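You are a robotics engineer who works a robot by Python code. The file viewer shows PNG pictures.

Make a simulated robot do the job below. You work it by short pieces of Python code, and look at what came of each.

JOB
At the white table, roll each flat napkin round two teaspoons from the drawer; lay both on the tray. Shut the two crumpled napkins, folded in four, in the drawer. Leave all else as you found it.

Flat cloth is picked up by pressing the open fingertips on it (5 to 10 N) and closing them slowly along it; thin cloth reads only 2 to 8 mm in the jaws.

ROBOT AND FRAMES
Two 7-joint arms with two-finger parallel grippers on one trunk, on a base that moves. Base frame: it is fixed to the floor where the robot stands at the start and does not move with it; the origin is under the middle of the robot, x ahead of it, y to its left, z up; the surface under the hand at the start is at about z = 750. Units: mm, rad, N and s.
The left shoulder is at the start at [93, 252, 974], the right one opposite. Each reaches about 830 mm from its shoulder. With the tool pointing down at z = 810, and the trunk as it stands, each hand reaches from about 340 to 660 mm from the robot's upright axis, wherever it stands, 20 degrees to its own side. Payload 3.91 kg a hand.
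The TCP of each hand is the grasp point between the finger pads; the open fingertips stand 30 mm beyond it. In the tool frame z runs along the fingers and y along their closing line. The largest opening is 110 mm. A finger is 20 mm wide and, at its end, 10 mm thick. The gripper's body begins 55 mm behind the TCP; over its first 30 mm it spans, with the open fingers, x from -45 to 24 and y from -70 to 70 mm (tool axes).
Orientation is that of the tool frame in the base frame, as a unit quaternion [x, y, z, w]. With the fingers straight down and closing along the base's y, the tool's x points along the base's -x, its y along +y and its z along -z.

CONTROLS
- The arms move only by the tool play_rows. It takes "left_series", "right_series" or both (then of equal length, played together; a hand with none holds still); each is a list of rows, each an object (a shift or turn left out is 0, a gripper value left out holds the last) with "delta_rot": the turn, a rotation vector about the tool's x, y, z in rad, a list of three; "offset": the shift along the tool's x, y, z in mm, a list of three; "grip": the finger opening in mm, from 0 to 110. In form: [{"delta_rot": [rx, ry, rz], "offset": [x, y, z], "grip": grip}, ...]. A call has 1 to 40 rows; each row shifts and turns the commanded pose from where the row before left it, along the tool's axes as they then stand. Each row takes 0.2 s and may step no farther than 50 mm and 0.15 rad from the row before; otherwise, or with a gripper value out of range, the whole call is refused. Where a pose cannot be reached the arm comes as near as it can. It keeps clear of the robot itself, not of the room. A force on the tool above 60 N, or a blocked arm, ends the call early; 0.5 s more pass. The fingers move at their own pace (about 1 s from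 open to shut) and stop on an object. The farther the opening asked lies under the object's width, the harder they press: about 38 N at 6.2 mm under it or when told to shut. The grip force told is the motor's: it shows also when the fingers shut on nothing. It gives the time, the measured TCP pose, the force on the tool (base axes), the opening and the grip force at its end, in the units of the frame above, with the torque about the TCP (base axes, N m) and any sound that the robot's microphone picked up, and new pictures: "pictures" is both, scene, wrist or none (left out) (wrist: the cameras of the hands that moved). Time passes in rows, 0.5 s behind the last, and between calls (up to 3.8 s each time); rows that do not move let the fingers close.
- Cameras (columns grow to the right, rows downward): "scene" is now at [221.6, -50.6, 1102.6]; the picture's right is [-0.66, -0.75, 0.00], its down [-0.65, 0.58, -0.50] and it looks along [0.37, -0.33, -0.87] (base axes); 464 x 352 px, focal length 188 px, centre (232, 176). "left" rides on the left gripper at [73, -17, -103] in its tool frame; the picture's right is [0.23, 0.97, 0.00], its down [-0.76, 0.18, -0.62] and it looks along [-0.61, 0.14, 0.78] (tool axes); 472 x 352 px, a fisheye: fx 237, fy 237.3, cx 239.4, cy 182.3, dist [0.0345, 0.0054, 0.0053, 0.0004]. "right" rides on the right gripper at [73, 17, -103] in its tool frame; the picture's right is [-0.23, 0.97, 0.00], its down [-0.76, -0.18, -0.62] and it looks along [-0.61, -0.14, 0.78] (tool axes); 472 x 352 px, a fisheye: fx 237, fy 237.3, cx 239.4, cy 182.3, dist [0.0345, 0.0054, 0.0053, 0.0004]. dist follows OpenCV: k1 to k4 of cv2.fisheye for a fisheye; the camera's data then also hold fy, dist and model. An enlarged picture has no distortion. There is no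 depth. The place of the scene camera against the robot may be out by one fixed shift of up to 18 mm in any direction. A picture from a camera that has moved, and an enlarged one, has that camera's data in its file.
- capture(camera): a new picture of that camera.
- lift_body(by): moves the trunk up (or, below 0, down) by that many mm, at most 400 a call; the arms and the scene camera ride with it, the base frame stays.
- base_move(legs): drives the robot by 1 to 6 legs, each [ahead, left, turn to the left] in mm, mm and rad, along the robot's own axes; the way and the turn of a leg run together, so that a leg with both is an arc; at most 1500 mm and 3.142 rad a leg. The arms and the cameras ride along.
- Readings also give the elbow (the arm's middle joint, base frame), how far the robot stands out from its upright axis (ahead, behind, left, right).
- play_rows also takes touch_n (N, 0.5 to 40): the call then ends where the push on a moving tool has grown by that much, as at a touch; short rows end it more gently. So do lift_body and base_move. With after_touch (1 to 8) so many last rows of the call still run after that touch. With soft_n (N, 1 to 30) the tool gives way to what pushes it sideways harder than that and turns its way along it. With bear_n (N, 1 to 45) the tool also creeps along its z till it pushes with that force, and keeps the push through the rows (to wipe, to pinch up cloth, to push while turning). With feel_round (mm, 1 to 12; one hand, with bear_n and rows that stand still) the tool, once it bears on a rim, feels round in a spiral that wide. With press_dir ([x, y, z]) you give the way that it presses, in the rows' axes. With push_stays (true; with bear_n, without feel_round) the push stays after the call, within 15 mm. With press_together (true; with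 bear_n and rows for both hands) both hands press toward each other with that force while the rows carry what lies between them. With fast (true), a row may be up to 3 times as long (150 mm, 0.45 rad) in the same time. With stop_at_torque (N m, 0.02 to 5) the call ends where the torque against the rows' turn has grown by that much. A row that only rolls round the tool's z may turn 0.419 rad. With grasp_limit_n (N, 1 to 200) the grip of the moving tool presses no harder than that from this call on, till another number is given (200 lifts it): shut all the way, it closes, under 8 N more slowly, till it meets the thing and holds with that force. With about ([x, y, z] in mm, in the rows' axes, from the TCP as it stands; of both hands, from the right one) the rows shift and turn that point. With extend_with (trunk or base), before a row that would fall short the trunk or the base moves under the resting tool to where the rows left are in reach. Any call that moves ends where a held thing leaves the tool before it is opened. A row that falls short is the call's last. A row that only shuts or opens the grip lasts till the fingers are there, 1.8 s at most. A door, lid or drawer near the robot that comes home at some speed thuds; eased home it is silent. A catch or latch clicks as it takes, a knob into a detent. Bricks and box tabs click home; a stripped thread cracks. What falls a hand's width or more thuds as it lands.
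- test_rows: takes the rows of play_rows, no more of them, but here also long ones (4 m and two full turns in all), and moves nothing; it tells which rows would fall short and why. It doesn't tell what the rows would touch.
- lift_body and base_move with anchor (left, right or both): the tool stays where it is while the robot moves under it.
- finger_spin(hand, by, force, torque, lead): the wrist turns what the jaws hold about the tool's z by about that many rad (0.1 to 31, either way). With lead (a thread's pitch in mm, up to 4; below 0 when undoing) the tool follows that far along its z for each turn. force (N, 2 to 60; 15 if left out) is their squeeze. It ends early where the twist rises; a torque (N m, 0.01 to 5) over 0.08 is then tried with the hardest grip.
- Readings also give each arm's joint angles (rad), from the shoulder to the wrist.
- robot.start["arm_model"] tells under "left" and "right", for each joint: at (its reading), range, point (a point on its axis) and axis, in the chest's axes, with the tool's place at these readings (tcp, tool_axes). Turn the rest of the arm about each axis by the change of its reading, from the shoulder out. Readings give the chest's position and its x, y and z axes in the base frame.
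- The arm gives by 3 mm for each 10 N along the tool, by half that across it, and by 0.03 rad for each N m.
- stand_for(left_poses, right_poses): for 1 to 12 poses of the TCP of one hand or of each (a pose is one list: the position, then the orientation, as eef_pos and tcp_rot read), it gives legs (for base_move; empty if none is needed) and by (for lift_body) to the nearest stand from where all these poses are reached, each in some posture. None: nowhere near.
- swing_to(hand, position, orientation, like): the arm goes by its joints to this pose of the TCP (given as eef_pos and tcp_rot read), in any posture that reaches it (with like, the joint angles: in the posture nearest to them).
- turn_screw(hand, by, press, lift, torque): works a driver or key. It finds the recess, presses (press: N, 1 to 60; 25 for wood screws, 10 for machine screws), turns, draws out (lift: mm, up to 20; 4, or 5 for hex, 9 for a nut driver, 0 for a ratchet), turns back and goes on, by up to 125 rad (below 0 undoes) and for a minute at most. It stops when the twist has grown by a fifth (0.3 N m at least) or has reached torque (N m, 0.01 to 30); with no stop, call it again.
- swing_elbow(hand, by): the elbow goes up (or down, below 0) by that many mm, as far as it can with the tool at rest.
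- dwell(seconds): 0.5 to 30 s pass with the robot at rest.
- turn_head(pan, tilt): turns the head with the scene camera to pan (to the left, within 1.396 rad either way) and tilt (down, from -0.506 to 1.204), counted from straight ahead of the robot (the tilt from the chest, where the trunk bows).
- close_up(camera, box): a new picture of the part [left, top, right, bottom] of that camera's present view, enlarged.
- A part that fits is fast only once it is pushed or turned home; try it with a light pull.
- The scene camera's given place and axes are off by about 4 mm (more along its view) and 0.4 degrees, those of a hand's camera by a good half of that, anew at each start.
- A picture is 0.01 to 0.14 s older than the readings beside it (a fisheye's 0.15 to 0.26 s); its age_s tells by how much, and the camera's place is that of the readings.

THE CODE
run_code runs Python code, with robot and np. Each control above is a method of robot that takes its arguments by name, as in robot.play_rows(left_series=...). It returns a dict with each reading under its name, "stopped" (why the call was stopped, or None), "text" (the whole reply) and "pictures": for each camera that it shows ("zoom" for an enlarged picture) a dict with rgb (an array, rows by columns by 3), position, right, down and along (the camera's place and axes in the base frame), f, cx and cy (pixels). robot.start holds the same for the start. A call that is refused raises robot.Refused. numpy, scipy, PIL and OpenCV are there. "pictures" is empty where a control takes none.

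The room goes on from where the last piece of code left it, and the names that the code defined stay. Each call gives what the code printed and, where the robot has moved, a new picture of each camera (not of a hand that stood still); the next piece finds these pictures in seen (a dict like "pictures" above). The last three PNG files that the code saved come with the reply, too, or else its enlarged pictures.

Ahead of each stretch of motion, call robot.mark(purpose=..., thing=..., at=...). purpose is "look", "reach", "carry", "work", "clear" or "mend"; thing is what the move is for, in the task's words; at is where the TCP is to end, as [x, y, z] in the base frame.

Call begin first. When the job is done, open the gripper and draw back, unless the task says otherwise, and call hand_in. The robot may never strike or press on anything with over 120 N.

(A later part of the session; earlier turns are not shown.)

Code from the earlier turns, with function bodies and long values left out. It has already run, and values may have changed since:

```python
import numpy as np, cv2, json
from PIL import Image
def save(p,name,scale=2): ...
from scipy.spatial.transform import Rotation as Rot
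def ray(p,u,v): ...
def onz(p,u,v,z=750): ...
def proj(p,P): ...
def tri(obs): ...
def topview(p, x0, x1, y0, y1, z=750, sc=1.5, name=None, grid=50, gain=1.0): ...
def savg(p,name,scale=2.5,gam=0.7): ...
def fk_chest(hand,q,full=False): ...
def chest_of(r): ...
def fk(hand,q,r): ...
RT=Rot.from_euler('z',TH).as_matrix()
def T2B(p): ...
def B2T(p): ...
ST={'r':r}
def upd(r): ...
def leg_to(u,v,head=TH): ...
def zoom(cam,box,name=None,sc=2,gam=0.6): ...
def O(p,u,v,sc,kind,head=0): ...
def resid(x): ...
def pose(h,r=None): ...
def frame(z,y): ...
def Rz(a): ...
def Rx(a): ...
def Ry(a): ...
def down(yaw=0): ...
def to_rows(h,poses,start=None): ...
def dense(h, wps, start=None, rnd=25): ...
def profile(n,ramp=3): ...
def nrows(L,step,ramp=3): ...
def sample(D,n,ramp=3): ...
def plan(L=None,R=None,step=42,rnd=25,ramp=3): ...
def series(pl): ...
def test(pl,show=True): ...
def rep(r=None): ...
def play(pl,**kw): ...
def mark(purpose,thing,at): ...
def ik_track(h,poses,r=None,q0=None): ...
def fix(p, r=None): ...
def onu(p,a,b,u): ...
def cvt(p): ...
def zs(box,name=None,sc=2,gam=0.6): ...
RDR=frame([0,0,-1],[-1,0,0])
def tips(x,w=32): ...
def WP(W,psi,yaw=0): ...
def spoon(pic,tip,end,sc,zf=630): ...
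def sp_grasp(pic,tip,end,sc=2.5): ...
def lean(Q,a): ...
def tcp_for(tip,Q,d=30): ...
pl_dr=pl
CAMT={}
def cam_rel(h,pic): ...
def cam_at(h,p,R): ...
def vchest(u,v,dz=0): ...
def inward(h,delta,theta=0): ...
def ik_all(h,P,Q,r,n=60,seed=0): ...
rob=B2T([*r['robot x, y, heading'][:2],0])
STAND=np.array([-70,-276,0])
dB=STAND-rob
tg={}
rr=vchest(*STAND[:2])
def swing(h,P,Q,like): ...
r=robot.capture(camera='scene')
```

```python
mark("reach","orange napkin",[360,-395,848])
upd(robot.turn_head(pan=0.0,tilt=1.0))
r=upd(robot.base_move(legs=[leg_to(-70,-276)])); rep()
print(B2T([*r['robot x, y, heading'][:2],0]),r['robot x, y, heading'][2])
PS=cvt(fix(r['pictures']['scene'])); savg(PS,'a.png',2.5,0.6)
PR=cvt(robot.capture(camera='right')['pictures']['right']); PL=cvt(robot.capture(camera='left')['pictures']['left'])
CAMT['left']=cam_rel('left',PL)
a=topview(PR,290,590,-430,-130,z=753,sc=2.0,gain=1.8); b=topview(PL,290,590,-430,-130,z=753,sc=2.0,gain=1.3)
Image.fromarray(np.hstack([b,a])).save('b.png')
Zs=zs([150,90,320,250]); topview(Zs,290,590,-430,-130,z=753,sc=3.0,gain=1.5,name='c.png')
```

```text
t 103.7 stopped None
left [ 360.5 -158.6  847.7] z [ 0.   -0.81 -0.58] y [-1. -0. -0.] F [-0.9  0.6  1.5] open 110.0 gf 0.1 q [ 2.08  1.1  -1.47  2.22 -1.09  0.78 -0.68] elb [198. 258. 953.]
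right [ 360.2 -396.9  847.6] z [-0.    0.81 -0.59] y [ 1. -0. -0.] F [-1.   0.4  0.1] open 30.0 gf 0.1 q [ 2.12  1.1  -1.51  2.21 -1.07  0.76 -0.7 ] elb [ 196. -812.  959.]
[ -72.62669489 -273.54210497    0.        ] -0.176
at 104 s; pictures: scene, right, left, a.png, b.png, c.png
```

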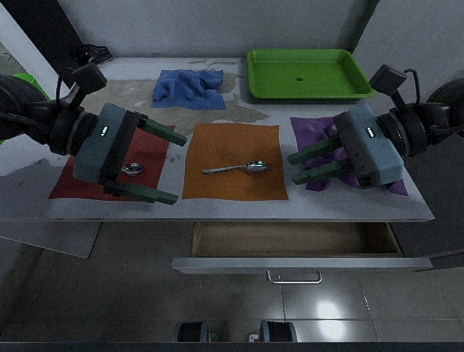

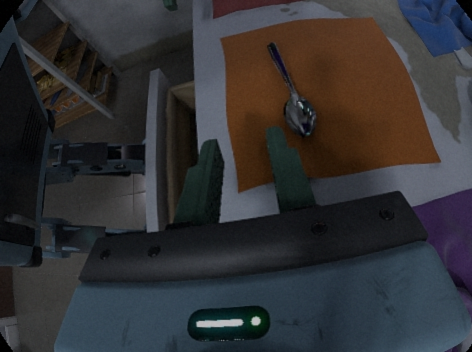

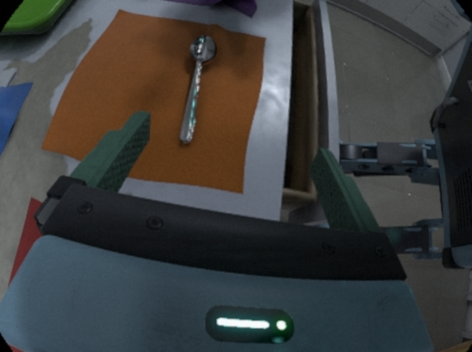

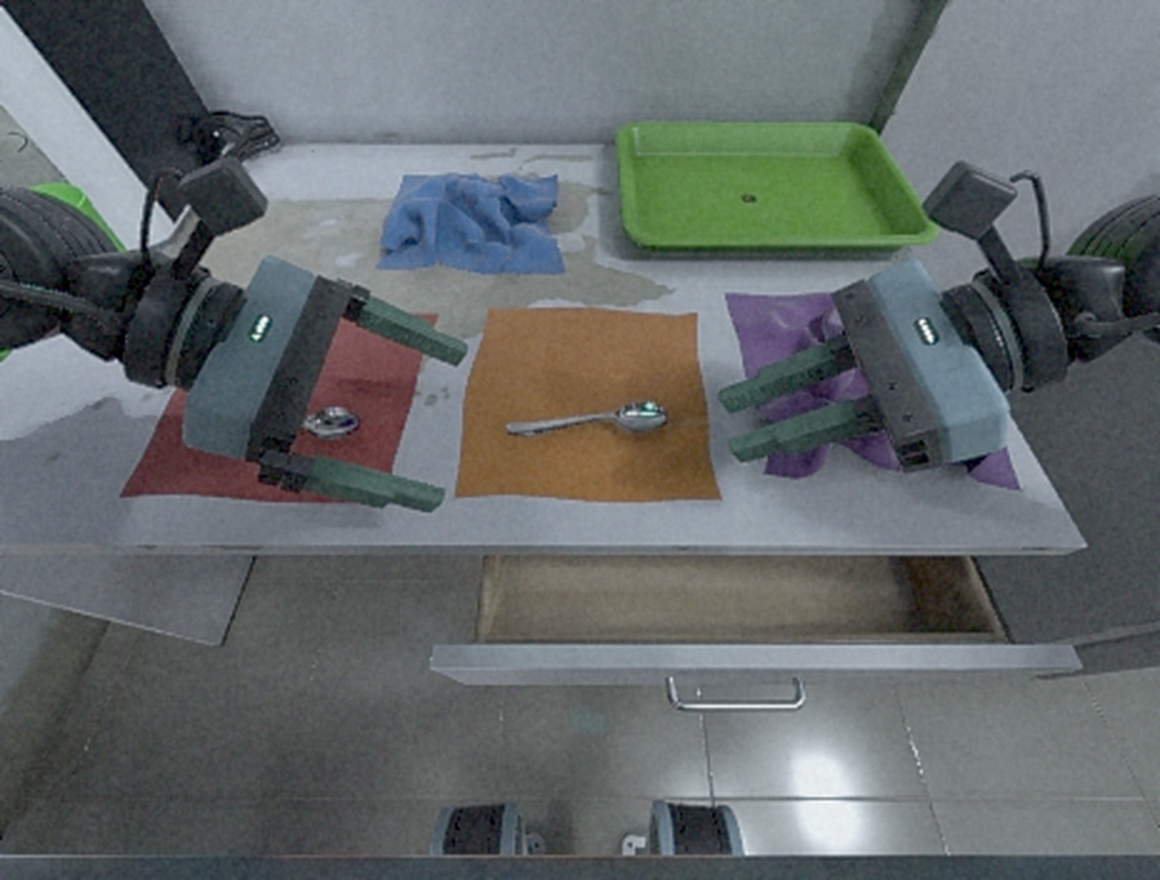

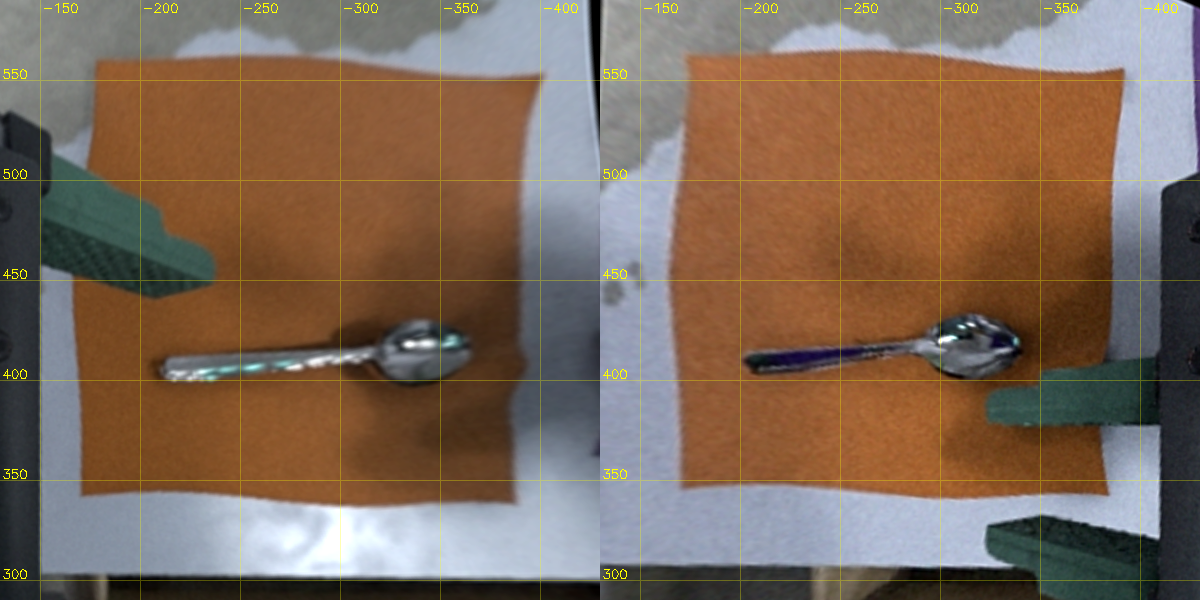

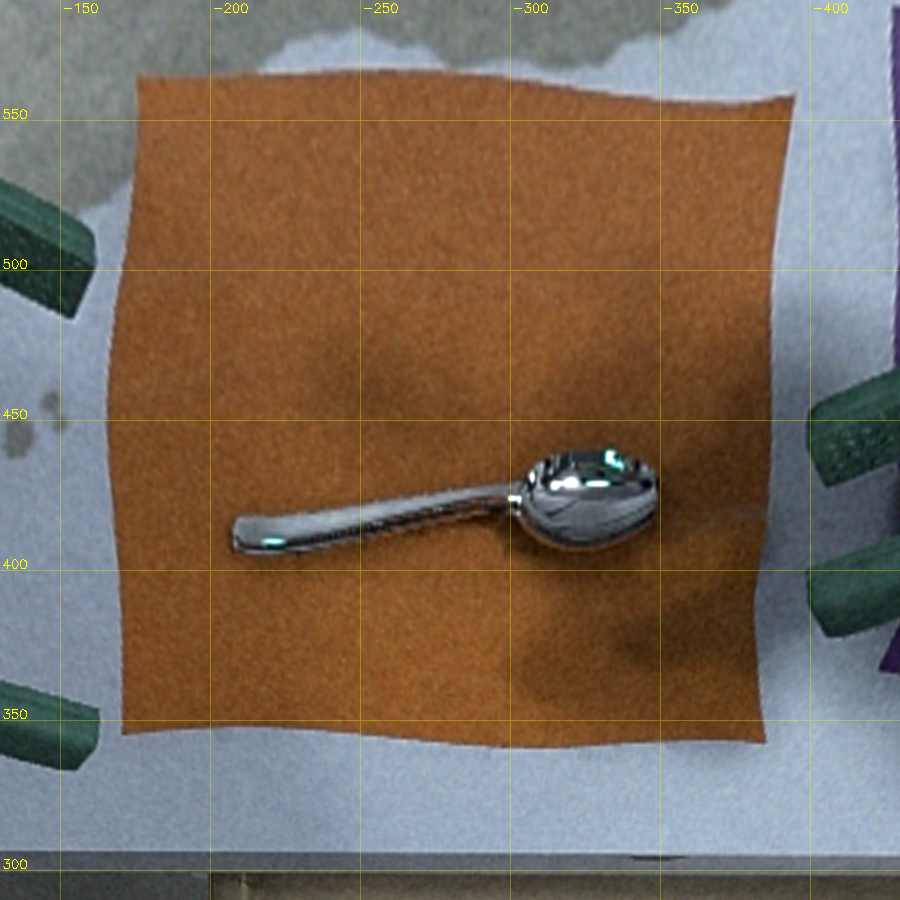

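```python
def cpose(h,C,delta,theta=0):
    Q=inward(h,delta,theta); return (np.array(C,float)-Q@np.array([-10,0,30.]),Q)
def contact(h):
    p,R=pose(h); return p+R@np.array([-10,0,30.])
def shots(box=(150,90,320,250),wr=True,gam=0.6):
    z=zs(list(box),'a.png',2.5,gam)
    if wr:
        ims=[]
        for h in ('left','right'):
            a=np.asarray(robot.capture(camera=h)['pictures'][h]['rgb']).astype(float)/255
            ims.append(cv2.resize((255*a**0.6).astype('uint8'),None,fx=1.5,fy=1.5,interpolation=cv2.INTER_CUBIC))
        Image.fromarray(np.hstack(ims)).save('b.png')
    return z
def pinch(hands,w0,shift=0.0,force=7,dw=4.5,pre=5,post=3,**kw):
    # press the open tips down and close slowly; shift: how far the hand moves along +u (table frame) or along a given vector meanwhile
    se={}
    n=int(np.ceil(w0/dw))
    for h in hands:
        p,R=pose(h); sv=shift[h] if isinstance(shift,dict) else np.array([shift,0,0.])
        rows=[{'grip':float(w0)} for _ in range(pre)]
        for i in range(1,n+1): rows.append({'grip':float(w0*(1-i/n)),'offset':[float(a) for a in R.T@np.array(sv,float)/n]})
        rows+=[{'grip':0.0} for _ in range(post)]
        se[h+'_series']=rows; pd=R.T@np.array([0,0,-1.])
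    return upd(robot.play_rows(**se,bear_n=force,press_dir=[float(a) for a in pd],**kw))
VC=-277.5
mark("reach","orange napkin's near edge",cpose('right',[362,VC-82,757],36)[0])
pl=plan(L=[(*cpose('left',[361,VC+82,785],36),30),(*cpose('left',[361,VC+82,758],36),30)],R=[(*cpose('right',[362,VC-82,785],36),30),(*cpose('right',[362,VC-82,758],36),30)],step=14,rnd=15)
if 'every row' in test(pl)['text']:
    r=play(pl); rep(); print(contact('left'),contact('right'))
    shots()
```

```text
every row is in reach
t 105.8 stopped None
left [ 361.1 -177.9  783.6] z [-0.   -0.81 -0.59] y [-1.  0.  0.] F [-1.1  0.3  1.4] open 30.4 gf 0.0 q [ 1.96  1.03 -1.54  2.18 -1.24  0.67 -0.69] elb [212. 244. 925.]
right [ 362.3 -378.3  783.6] z [-0.    0.81 -0.59] y [ 1.  0. -0.] F [-0.8  0.5 -0.2] open 30.0 gf 0.0 q [ 2.    1.03 -1.58  2.17 -1.21  0.65 -0.73] elb [ 212. -799.  931.]
>> left joints allow a turn about the tool's z of: [2.269, -4.887]
>> right joints allow a turn about the tool's z of: [4.887, -2.269]
[ 361.08778675 -196.21365827  757.80787775] [ 362.26867971 -359.86367836  757.90888264]
at 106 s; pictures: scene, right, left, a.png, b.png
```

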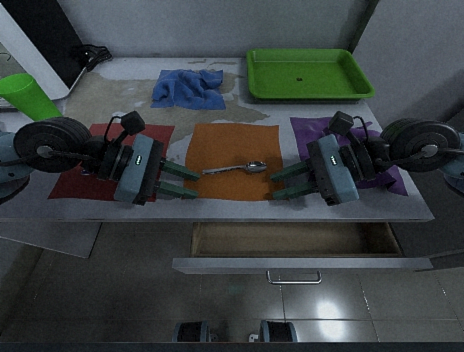

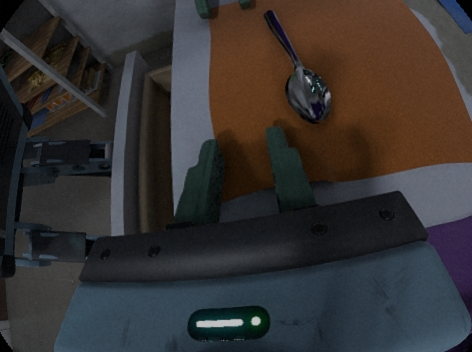

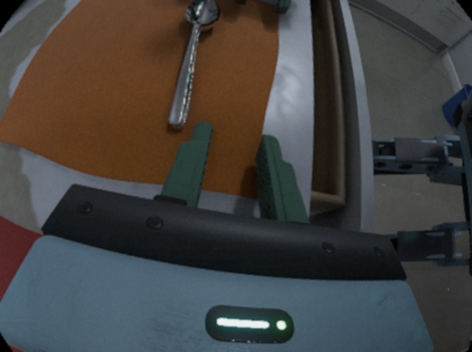

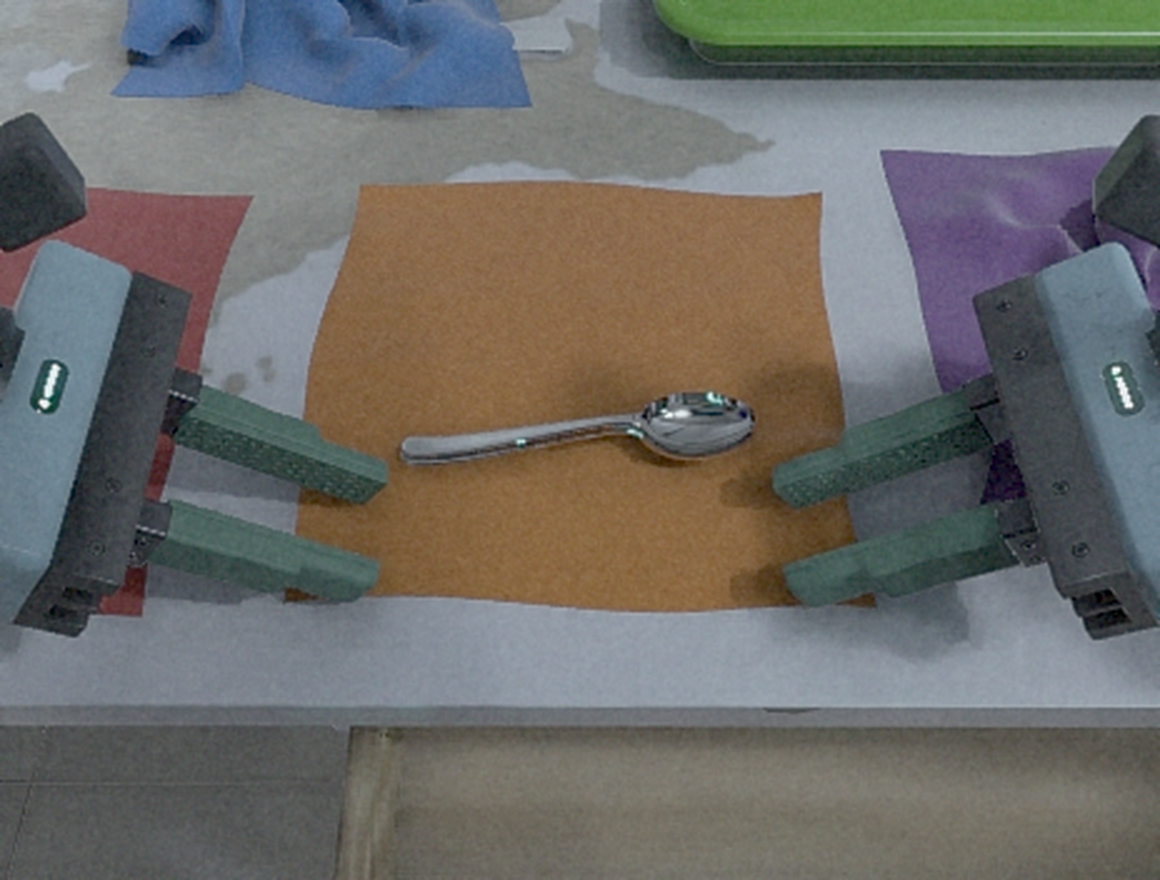

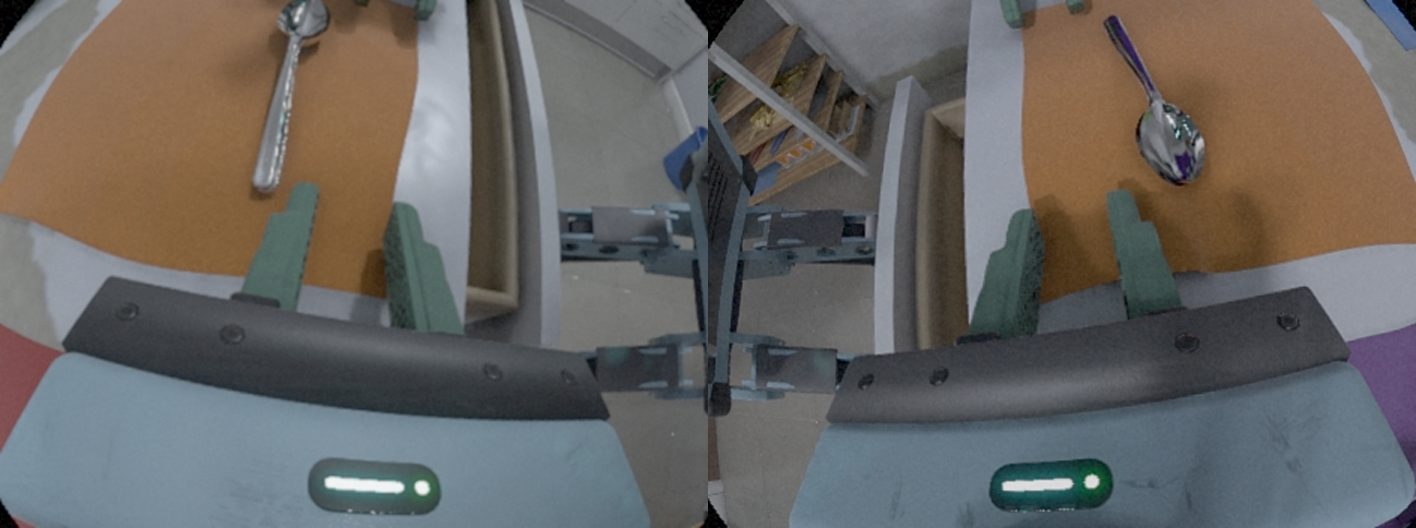

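```python
mark("work","orange napkin's near edge",pose('right')[0]+[8,0,-5])
r=pinch(['left','right'],30,shift=8,pre=6); rep(); print(contact('left'),contact('right'))
shots()
```

```text
t 109.1 stopped None
left [ 368.  -177.6  779.8] z [-0.   -0.81 -0.58] y [-1.  0.  0.] F [-2.  -0.3  6.7] open 1.8 gf 17.0 q [ 1.94  1.02 -1.52  2.15 -1.22  0.67 -0.73] elb [214. 242. 921.]
right [ 369.  -378.1  779. ] z [ 0.    0.81 -0.58] y [1. 0. 0.] F [-2.   0.8  6.8] open 7.0 gf 26.2 q [ 1.98  1.01 -1.57  2.14 -1.19  0.66 -0.76] elb [ 215. -796.  927.]
>> left joints allow a turn about the tool's z of: [2.269, -4.887]
>> right joints allow a turn about the tool's z of: [4.887, -2.269]
[ 367.96838777 -196.15357616  754.18301014] [ 369.05046601 -359.63101296  753.35315556]
at 109 s; pictures: scene, right, left, a.png, b.png
```

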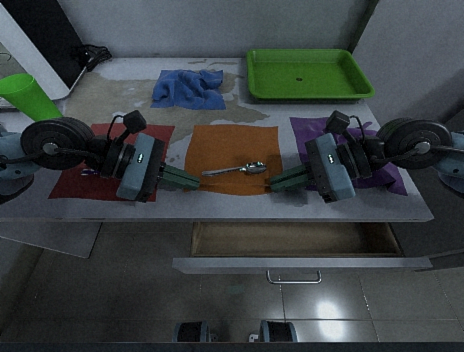

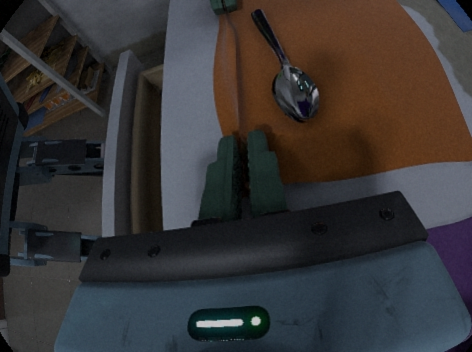

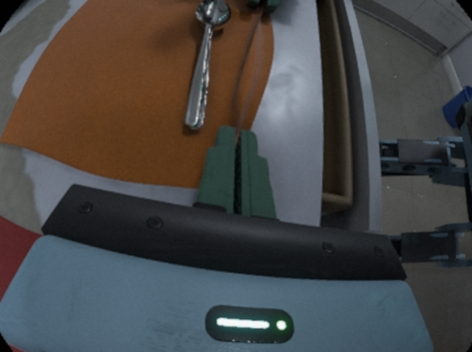

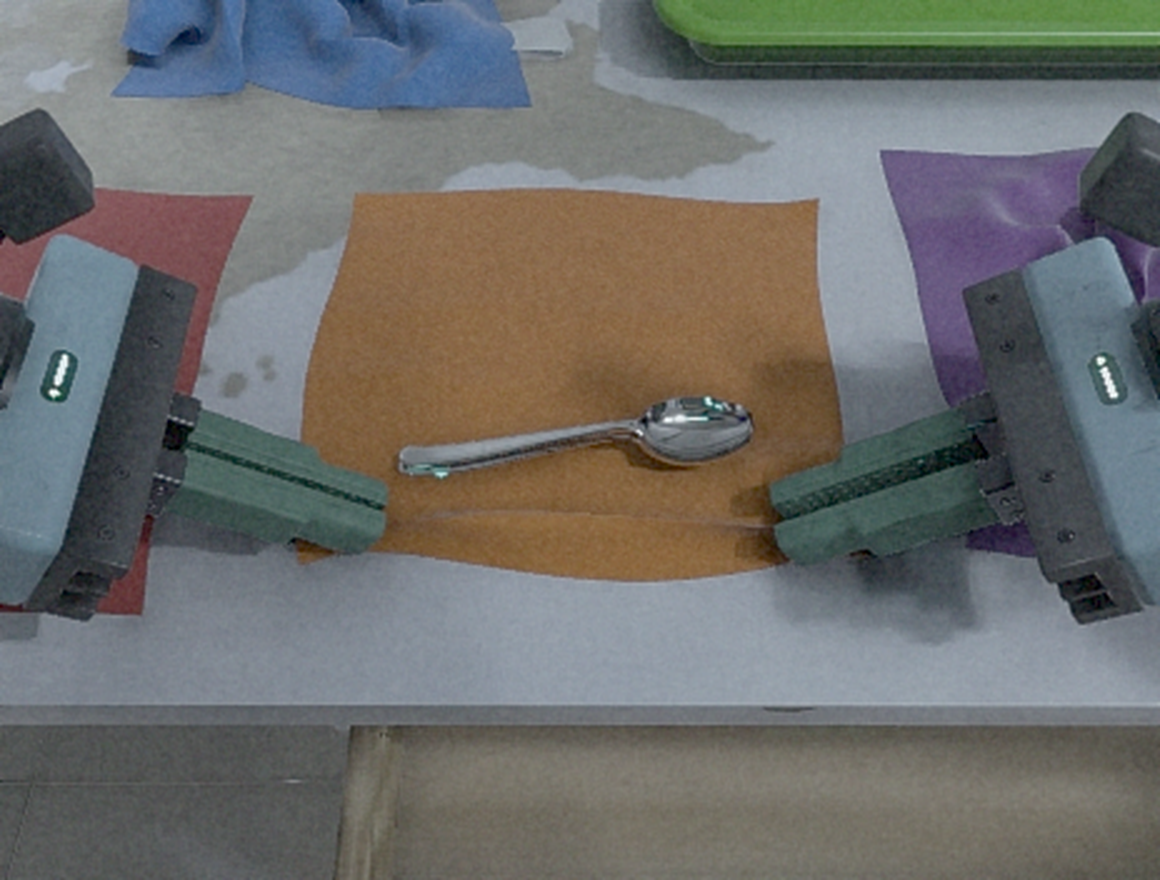

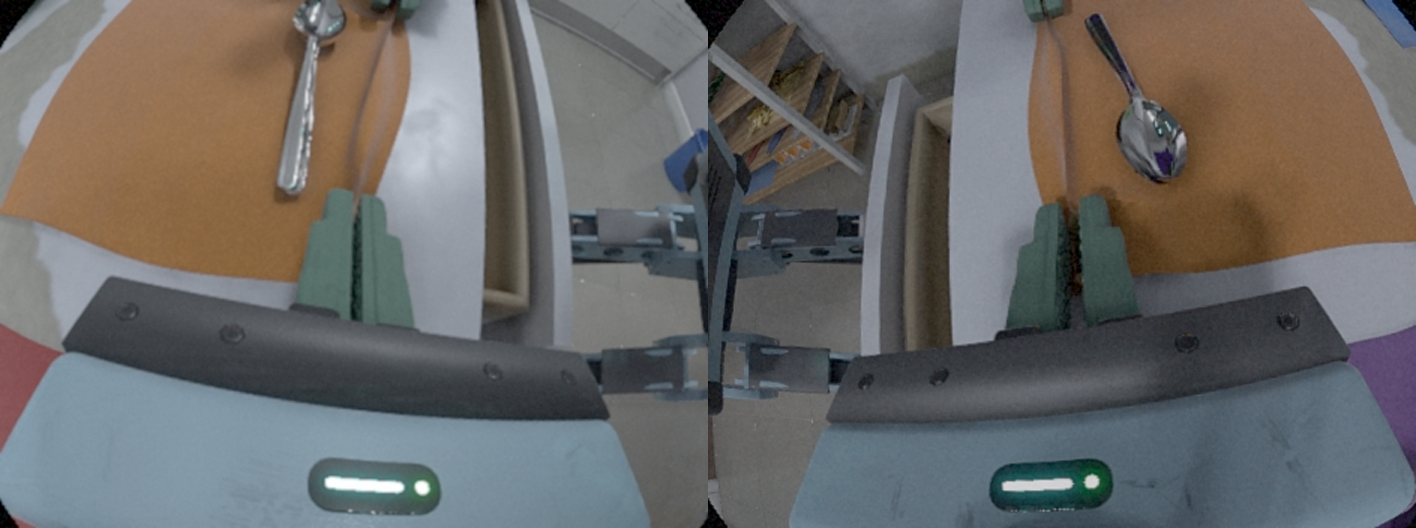

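```python
cl,cr=contact('left'),contact('right')
def both(f,**kw): return plan(L=f('left',1),R=f('right',-1),**kw)
HW=82
def f(h,sg): return [(*cpose(h,[376,VC+sg*HW,770],36,5),0),(*cpose(h,[392,VC+sg*HW,781],36,15),0),(*cpose(h,[415,VC+sg*HW,779],36,25),0),(*cpose(h,[430,VC+sg*HW,768],36,28),0)]
pl=both(f,step=16,rnd=10)
mark("work","orange napkin over the teaspoons",pl['right'][-1][0])
if 'every row' in test(pl)['text']:
    r=play(pl); rep(); print(contact('left'),contact('right'))
    shots()
```

```text
every row is in reach
t 112.1 stopped None
left [ 442.8 -177.8  788.8] z [-0.28 -0.81 -0.52] y [-0.88  0.    0.47] F [-0.8  0.6  1.6] open 1.8 gf 17.0 q [ 1.94  0.78 -1.44  1.63 -0.79  1.11 -0.74] elb [272. 186. 908.]
right [ 443.2 -378.1  787. ] z [-0.28  0.81 -0.52] y [ 0.88 -0.   -0.47] F [-1.   0.8  0. ] open 6.8 gf 25.0 q [ 1.97  0.78 -1.47  1.62 -0.77  1.1  -0.76] elb [ 271. -741.  913.]
>> left joints allow a turn about the tool's z of: [2.443, -4.538]
>> right joints allow a turn about the tool's z of: [4.538, -2.443]
[ 430.59186233 -196.11791432  766.06751954] [ 431.01584235 -359.81338524  764.27482972]
at 112 s; pictures: scene, right, left, a.png, b.png
```

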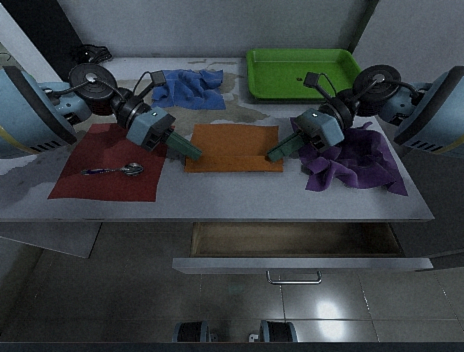

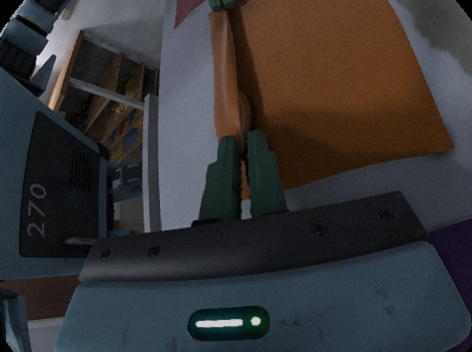

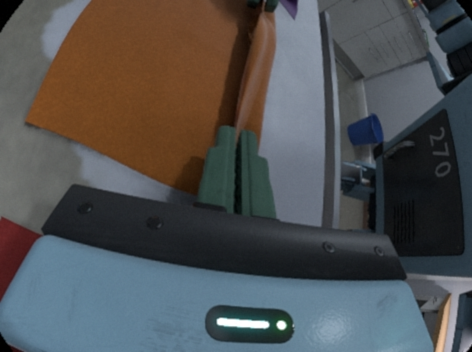

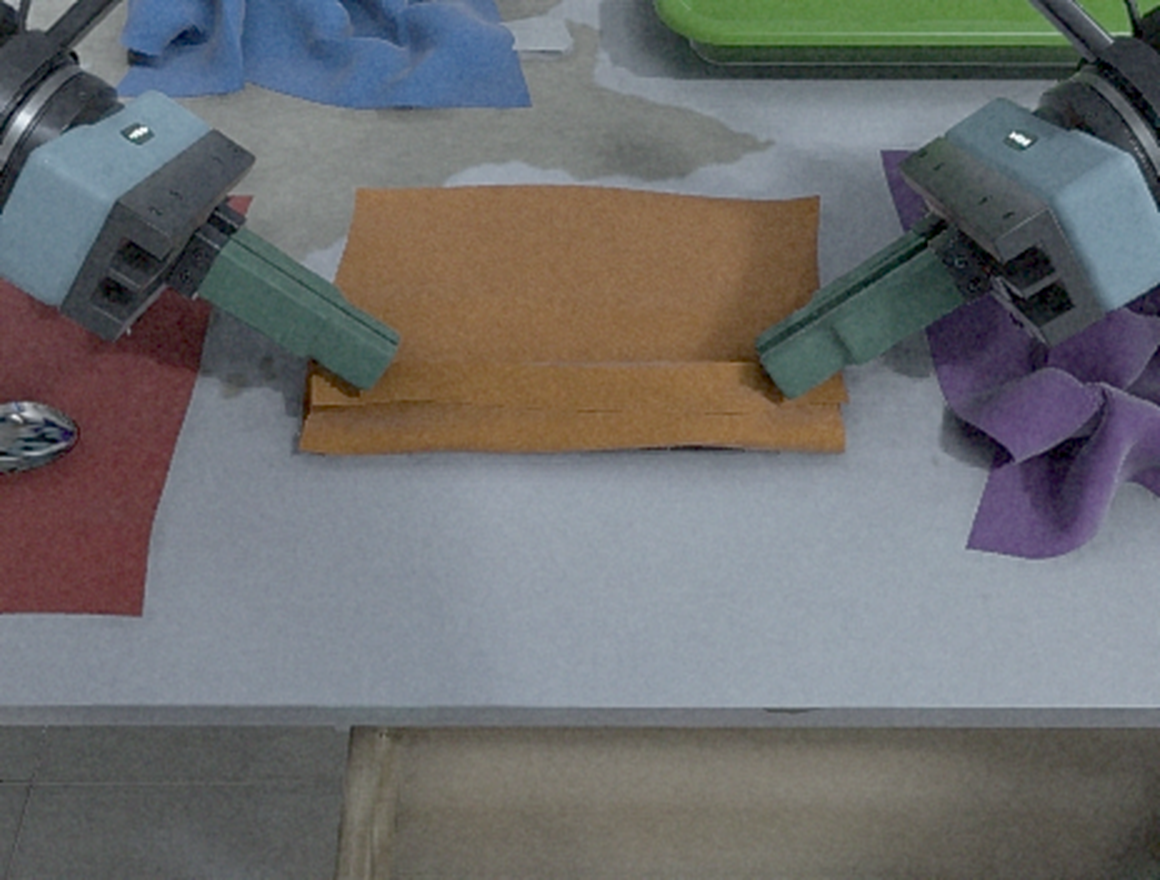

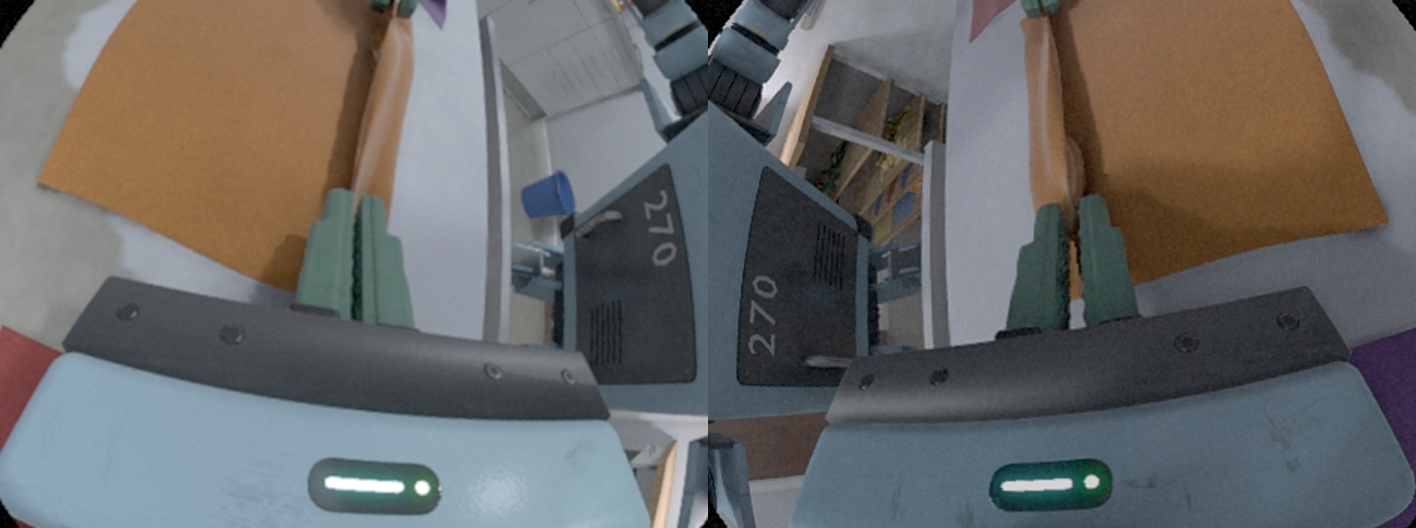

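```python
Za=cvt(zoom('right',[170,10,310,170],'a.png',2,0.5))
Zb=cvt(zoom('left',[180,0,330,150],'b.png',2,0.5))
Zs=zs([175,125,295,205]); topview(Zs,370,490,-410,-145,z=757,sc=4.5,gain=1.7,name='c.png',grid=25)
```

```text
at 112 s; pictures: a.png, b.png, c.png
```

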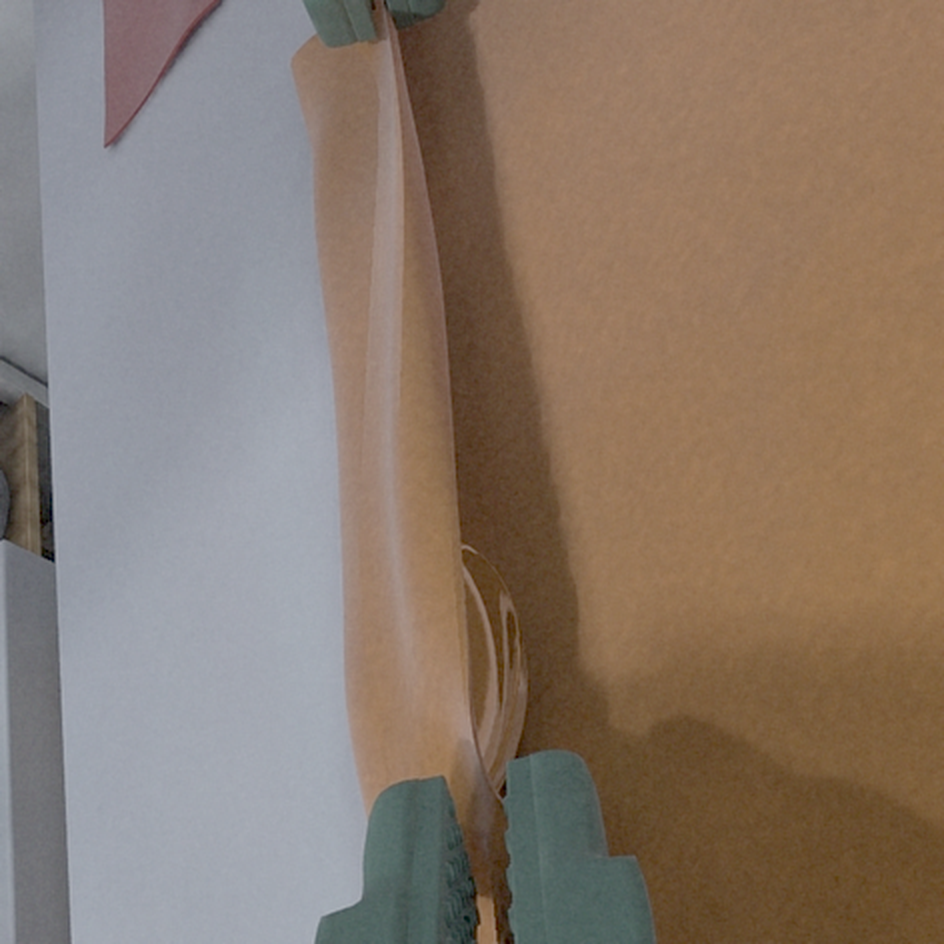

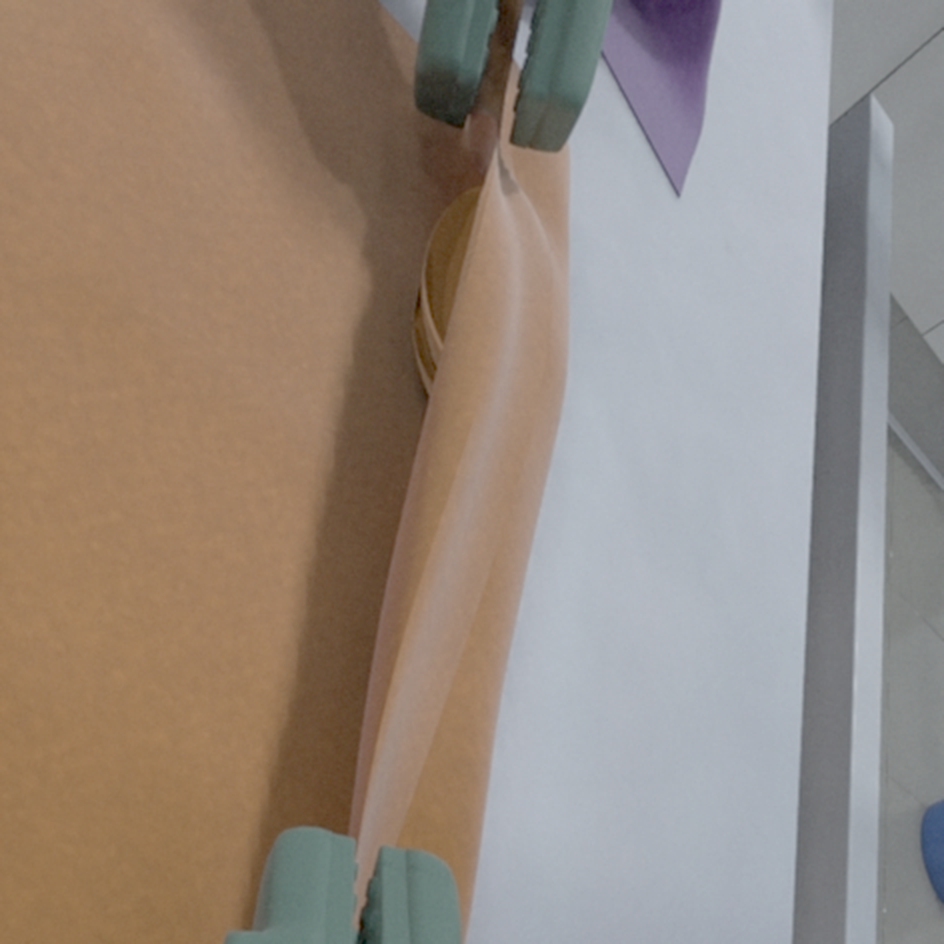

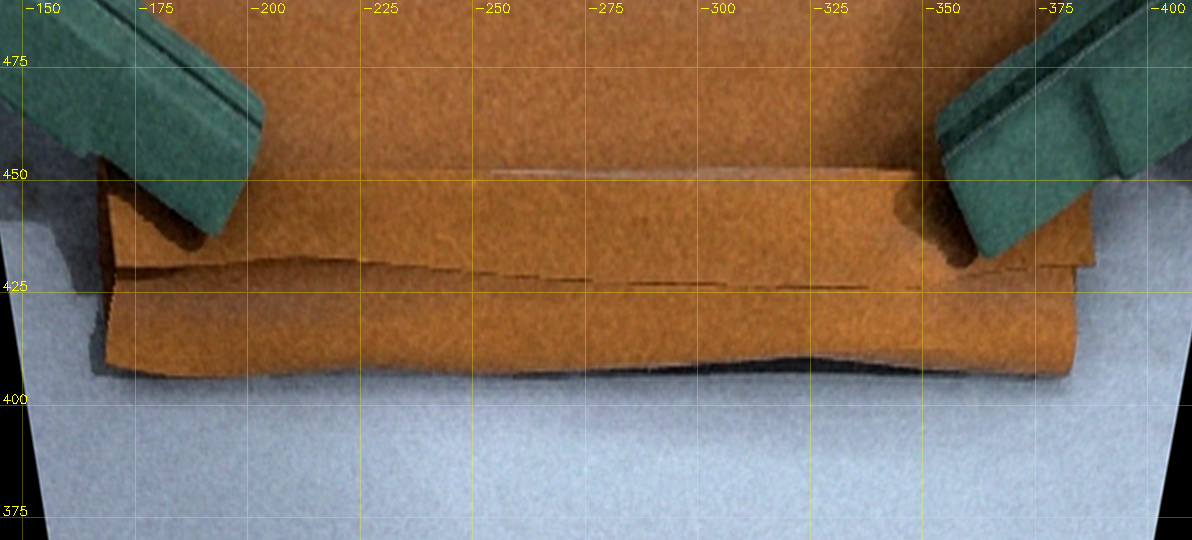

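```python
print('bowl front',tri([(Za,528/2,690/2),(Zb,415/2,320/2)]))
def f(h,sg): return [(*cpose(h,[432,VC+sg*HW,769],36,24),18),(*cpose(h,[446,VC+sg*HW,764],36,10),18),(*cpose(h,[468,VC+sg*HW,762],36,3),18),(*cpose(h,[470,VC+sg*(HW+6),784],36,0),18)]
pl=both(f,step=14,rnd=8)
for h in pl: pl[h]=[(*pose(h),18)]+pl[h]
mark("work","orange napkin's hem",pl['right'][-1][0])
if 'every row' in test(pl)['text']:
    r=play(pl); rep(); print(contact('left'),contact('right'))
    shots((165,115,305,215))
    Zs=zs([175,125,295,205]); topview(Zs,370,490,-410,-145,z=757,sc=4.5,gain=1.7,name='c.png',grid=25)
```

```text
bowl front (array([ 434.02161662, -326.67792513,  753.86765639]), [np.float64(2.435705349557908), np.float64(2.435705349557969)])
every row is in reach
t 116.0 stopped None
left [ 470.3 -170.7  809.4] z [ 0.01 -0.81 -0.59] y [-1.   -0.01  0.  ] F [-1.1  0.3  0.9] open 17.8 gf 0.1 q [ 1.98  0.86 -1.41  1.78 -1.04  0.89 -0.9 ] elb [257. 207. 922.]
right [ 470.4 -384.1  810.2] z [ 0.    0.81 -0.59] y [1. 0. 0.] F [-0.7  0.5 -0.3] open 17.8 gf 0.1 q [ 2.01  0.85 -1.44  1.77 -1.    0.88 -0.94] elb [ 257. -761.  927.]
>> left joints allow a turn about the tool's z of: [2.094, -4.887]
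>> right joints allow a turn about the tool's z of: [4.887, -2.094]
[ 470.39227618 -189.01265478  783.62025813] [ 470.43636714 -365.70268801  784.45599364]
at 116 s; pictures: scene, right, left, a.png, b.png, c.png
```

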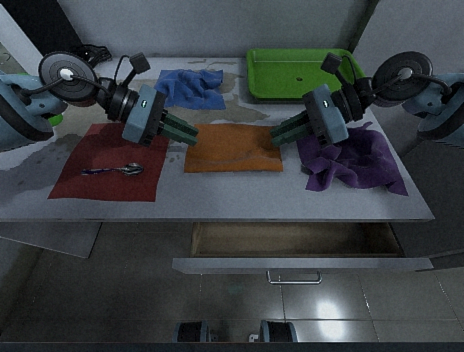

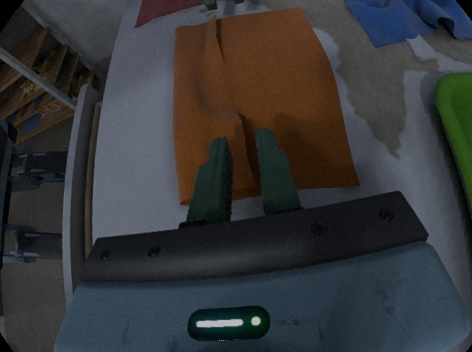

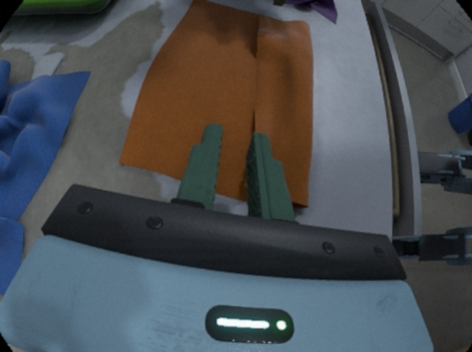

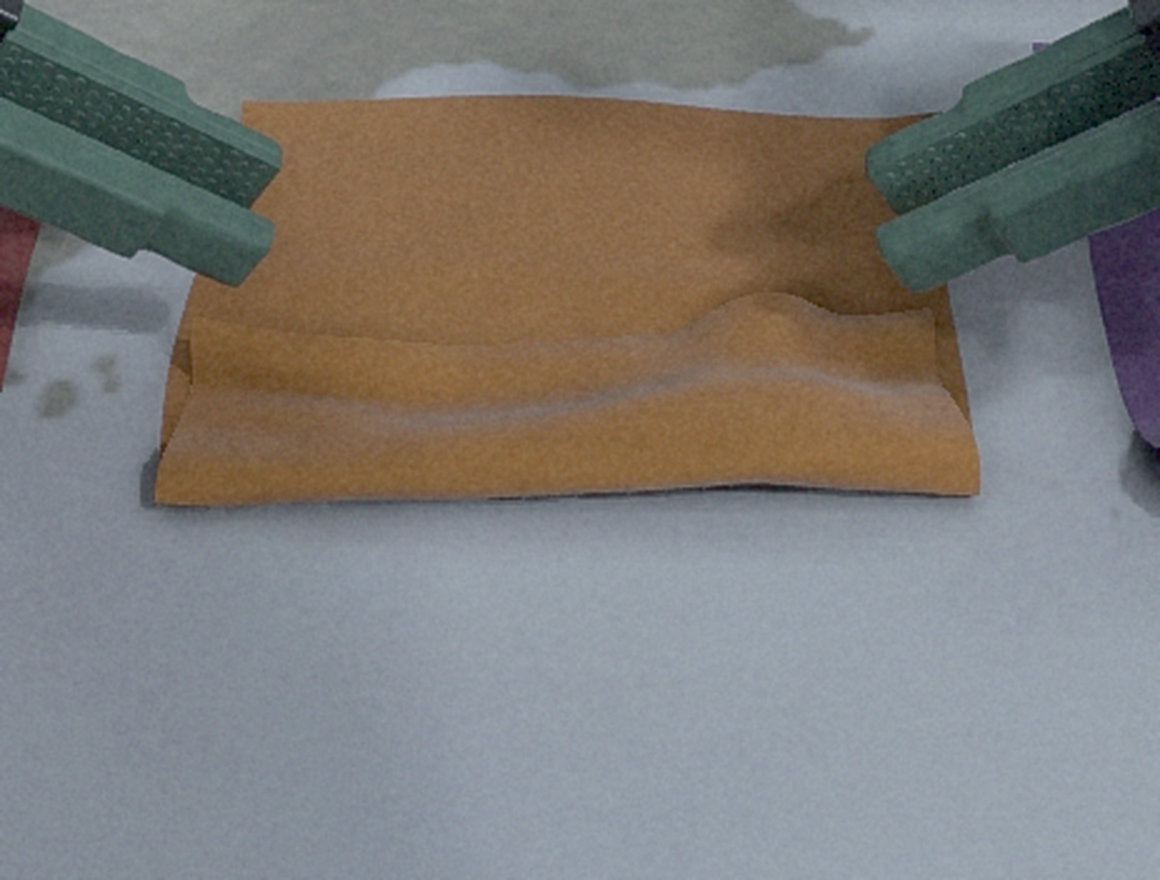

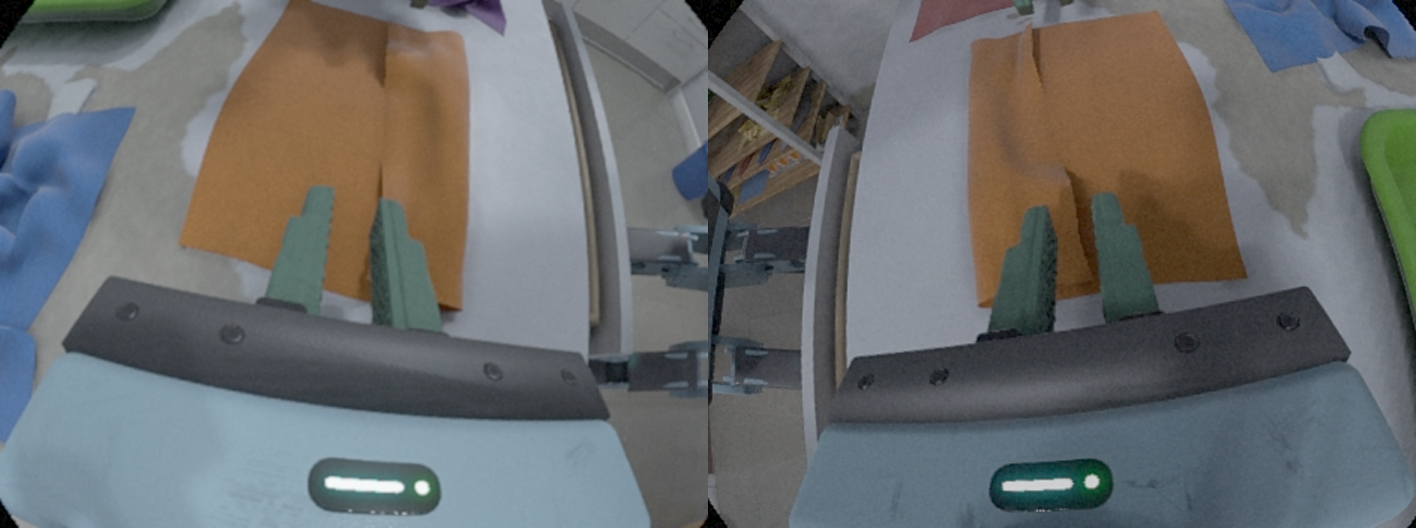

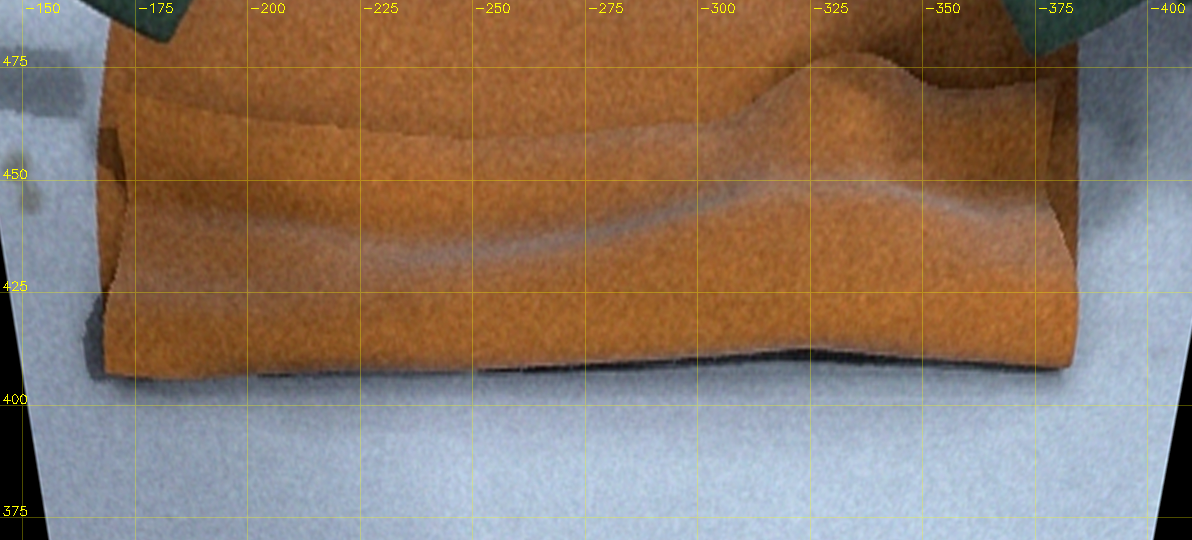

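```python
CL=[417,-228,760]; CR=[421,-362,760]
pl=plan(L=[(*cpose('left',[420,-222,786],36),36),(*cpose('left',CL,36),34)],R=[(*cpose('right',[424,-363,786],36),42),(*cpose('right',CR,36),42)],step=14,rnd=10)
mark("reach","orange napkin's fold",pl['right'][-1][0])
if 'every row' in test(pl)['text']:
    r=play(pl); rep(); print(contact('left'),contact('right'))
    shots((165,115,305,215))
```

```text
every row is in reach
t 118.6 stopped None
left [ 416.7 -209.3  785.3] z [-0.01 -0.81 -0.59] y [-1.    0.01  0.  ] F [-0.8  0.3  1.2] open 35.8 gf 0.1 q [ 1.97  0.86 -1.5   1.97 -1.19  0.73 -0.74] elb [256. 206. 918.]
right [ 420.2 -380.1  785.4] z [-0.    0.81 -0.59] y [1. 0. 0.] F [-0.8  0.6  0.1] open 41.8 gf 0.0 q [ 1.98  0.94 -1.51  1.96 -1.09  0.76 -0.86] elb [ 235. -780.  923.]
>> left joints allow a turn about the tool's z of: [2.269, -5.061]
>> right joints allow a turn about the tool's z of: [4.887, -2.269]
[ 416.53527202 -227.57434608  759.50997889] [ 420.25896718 -361.70798901  759.6687728 ]
at 119 s; pictures: scene, right, left, a.png, b.png
```

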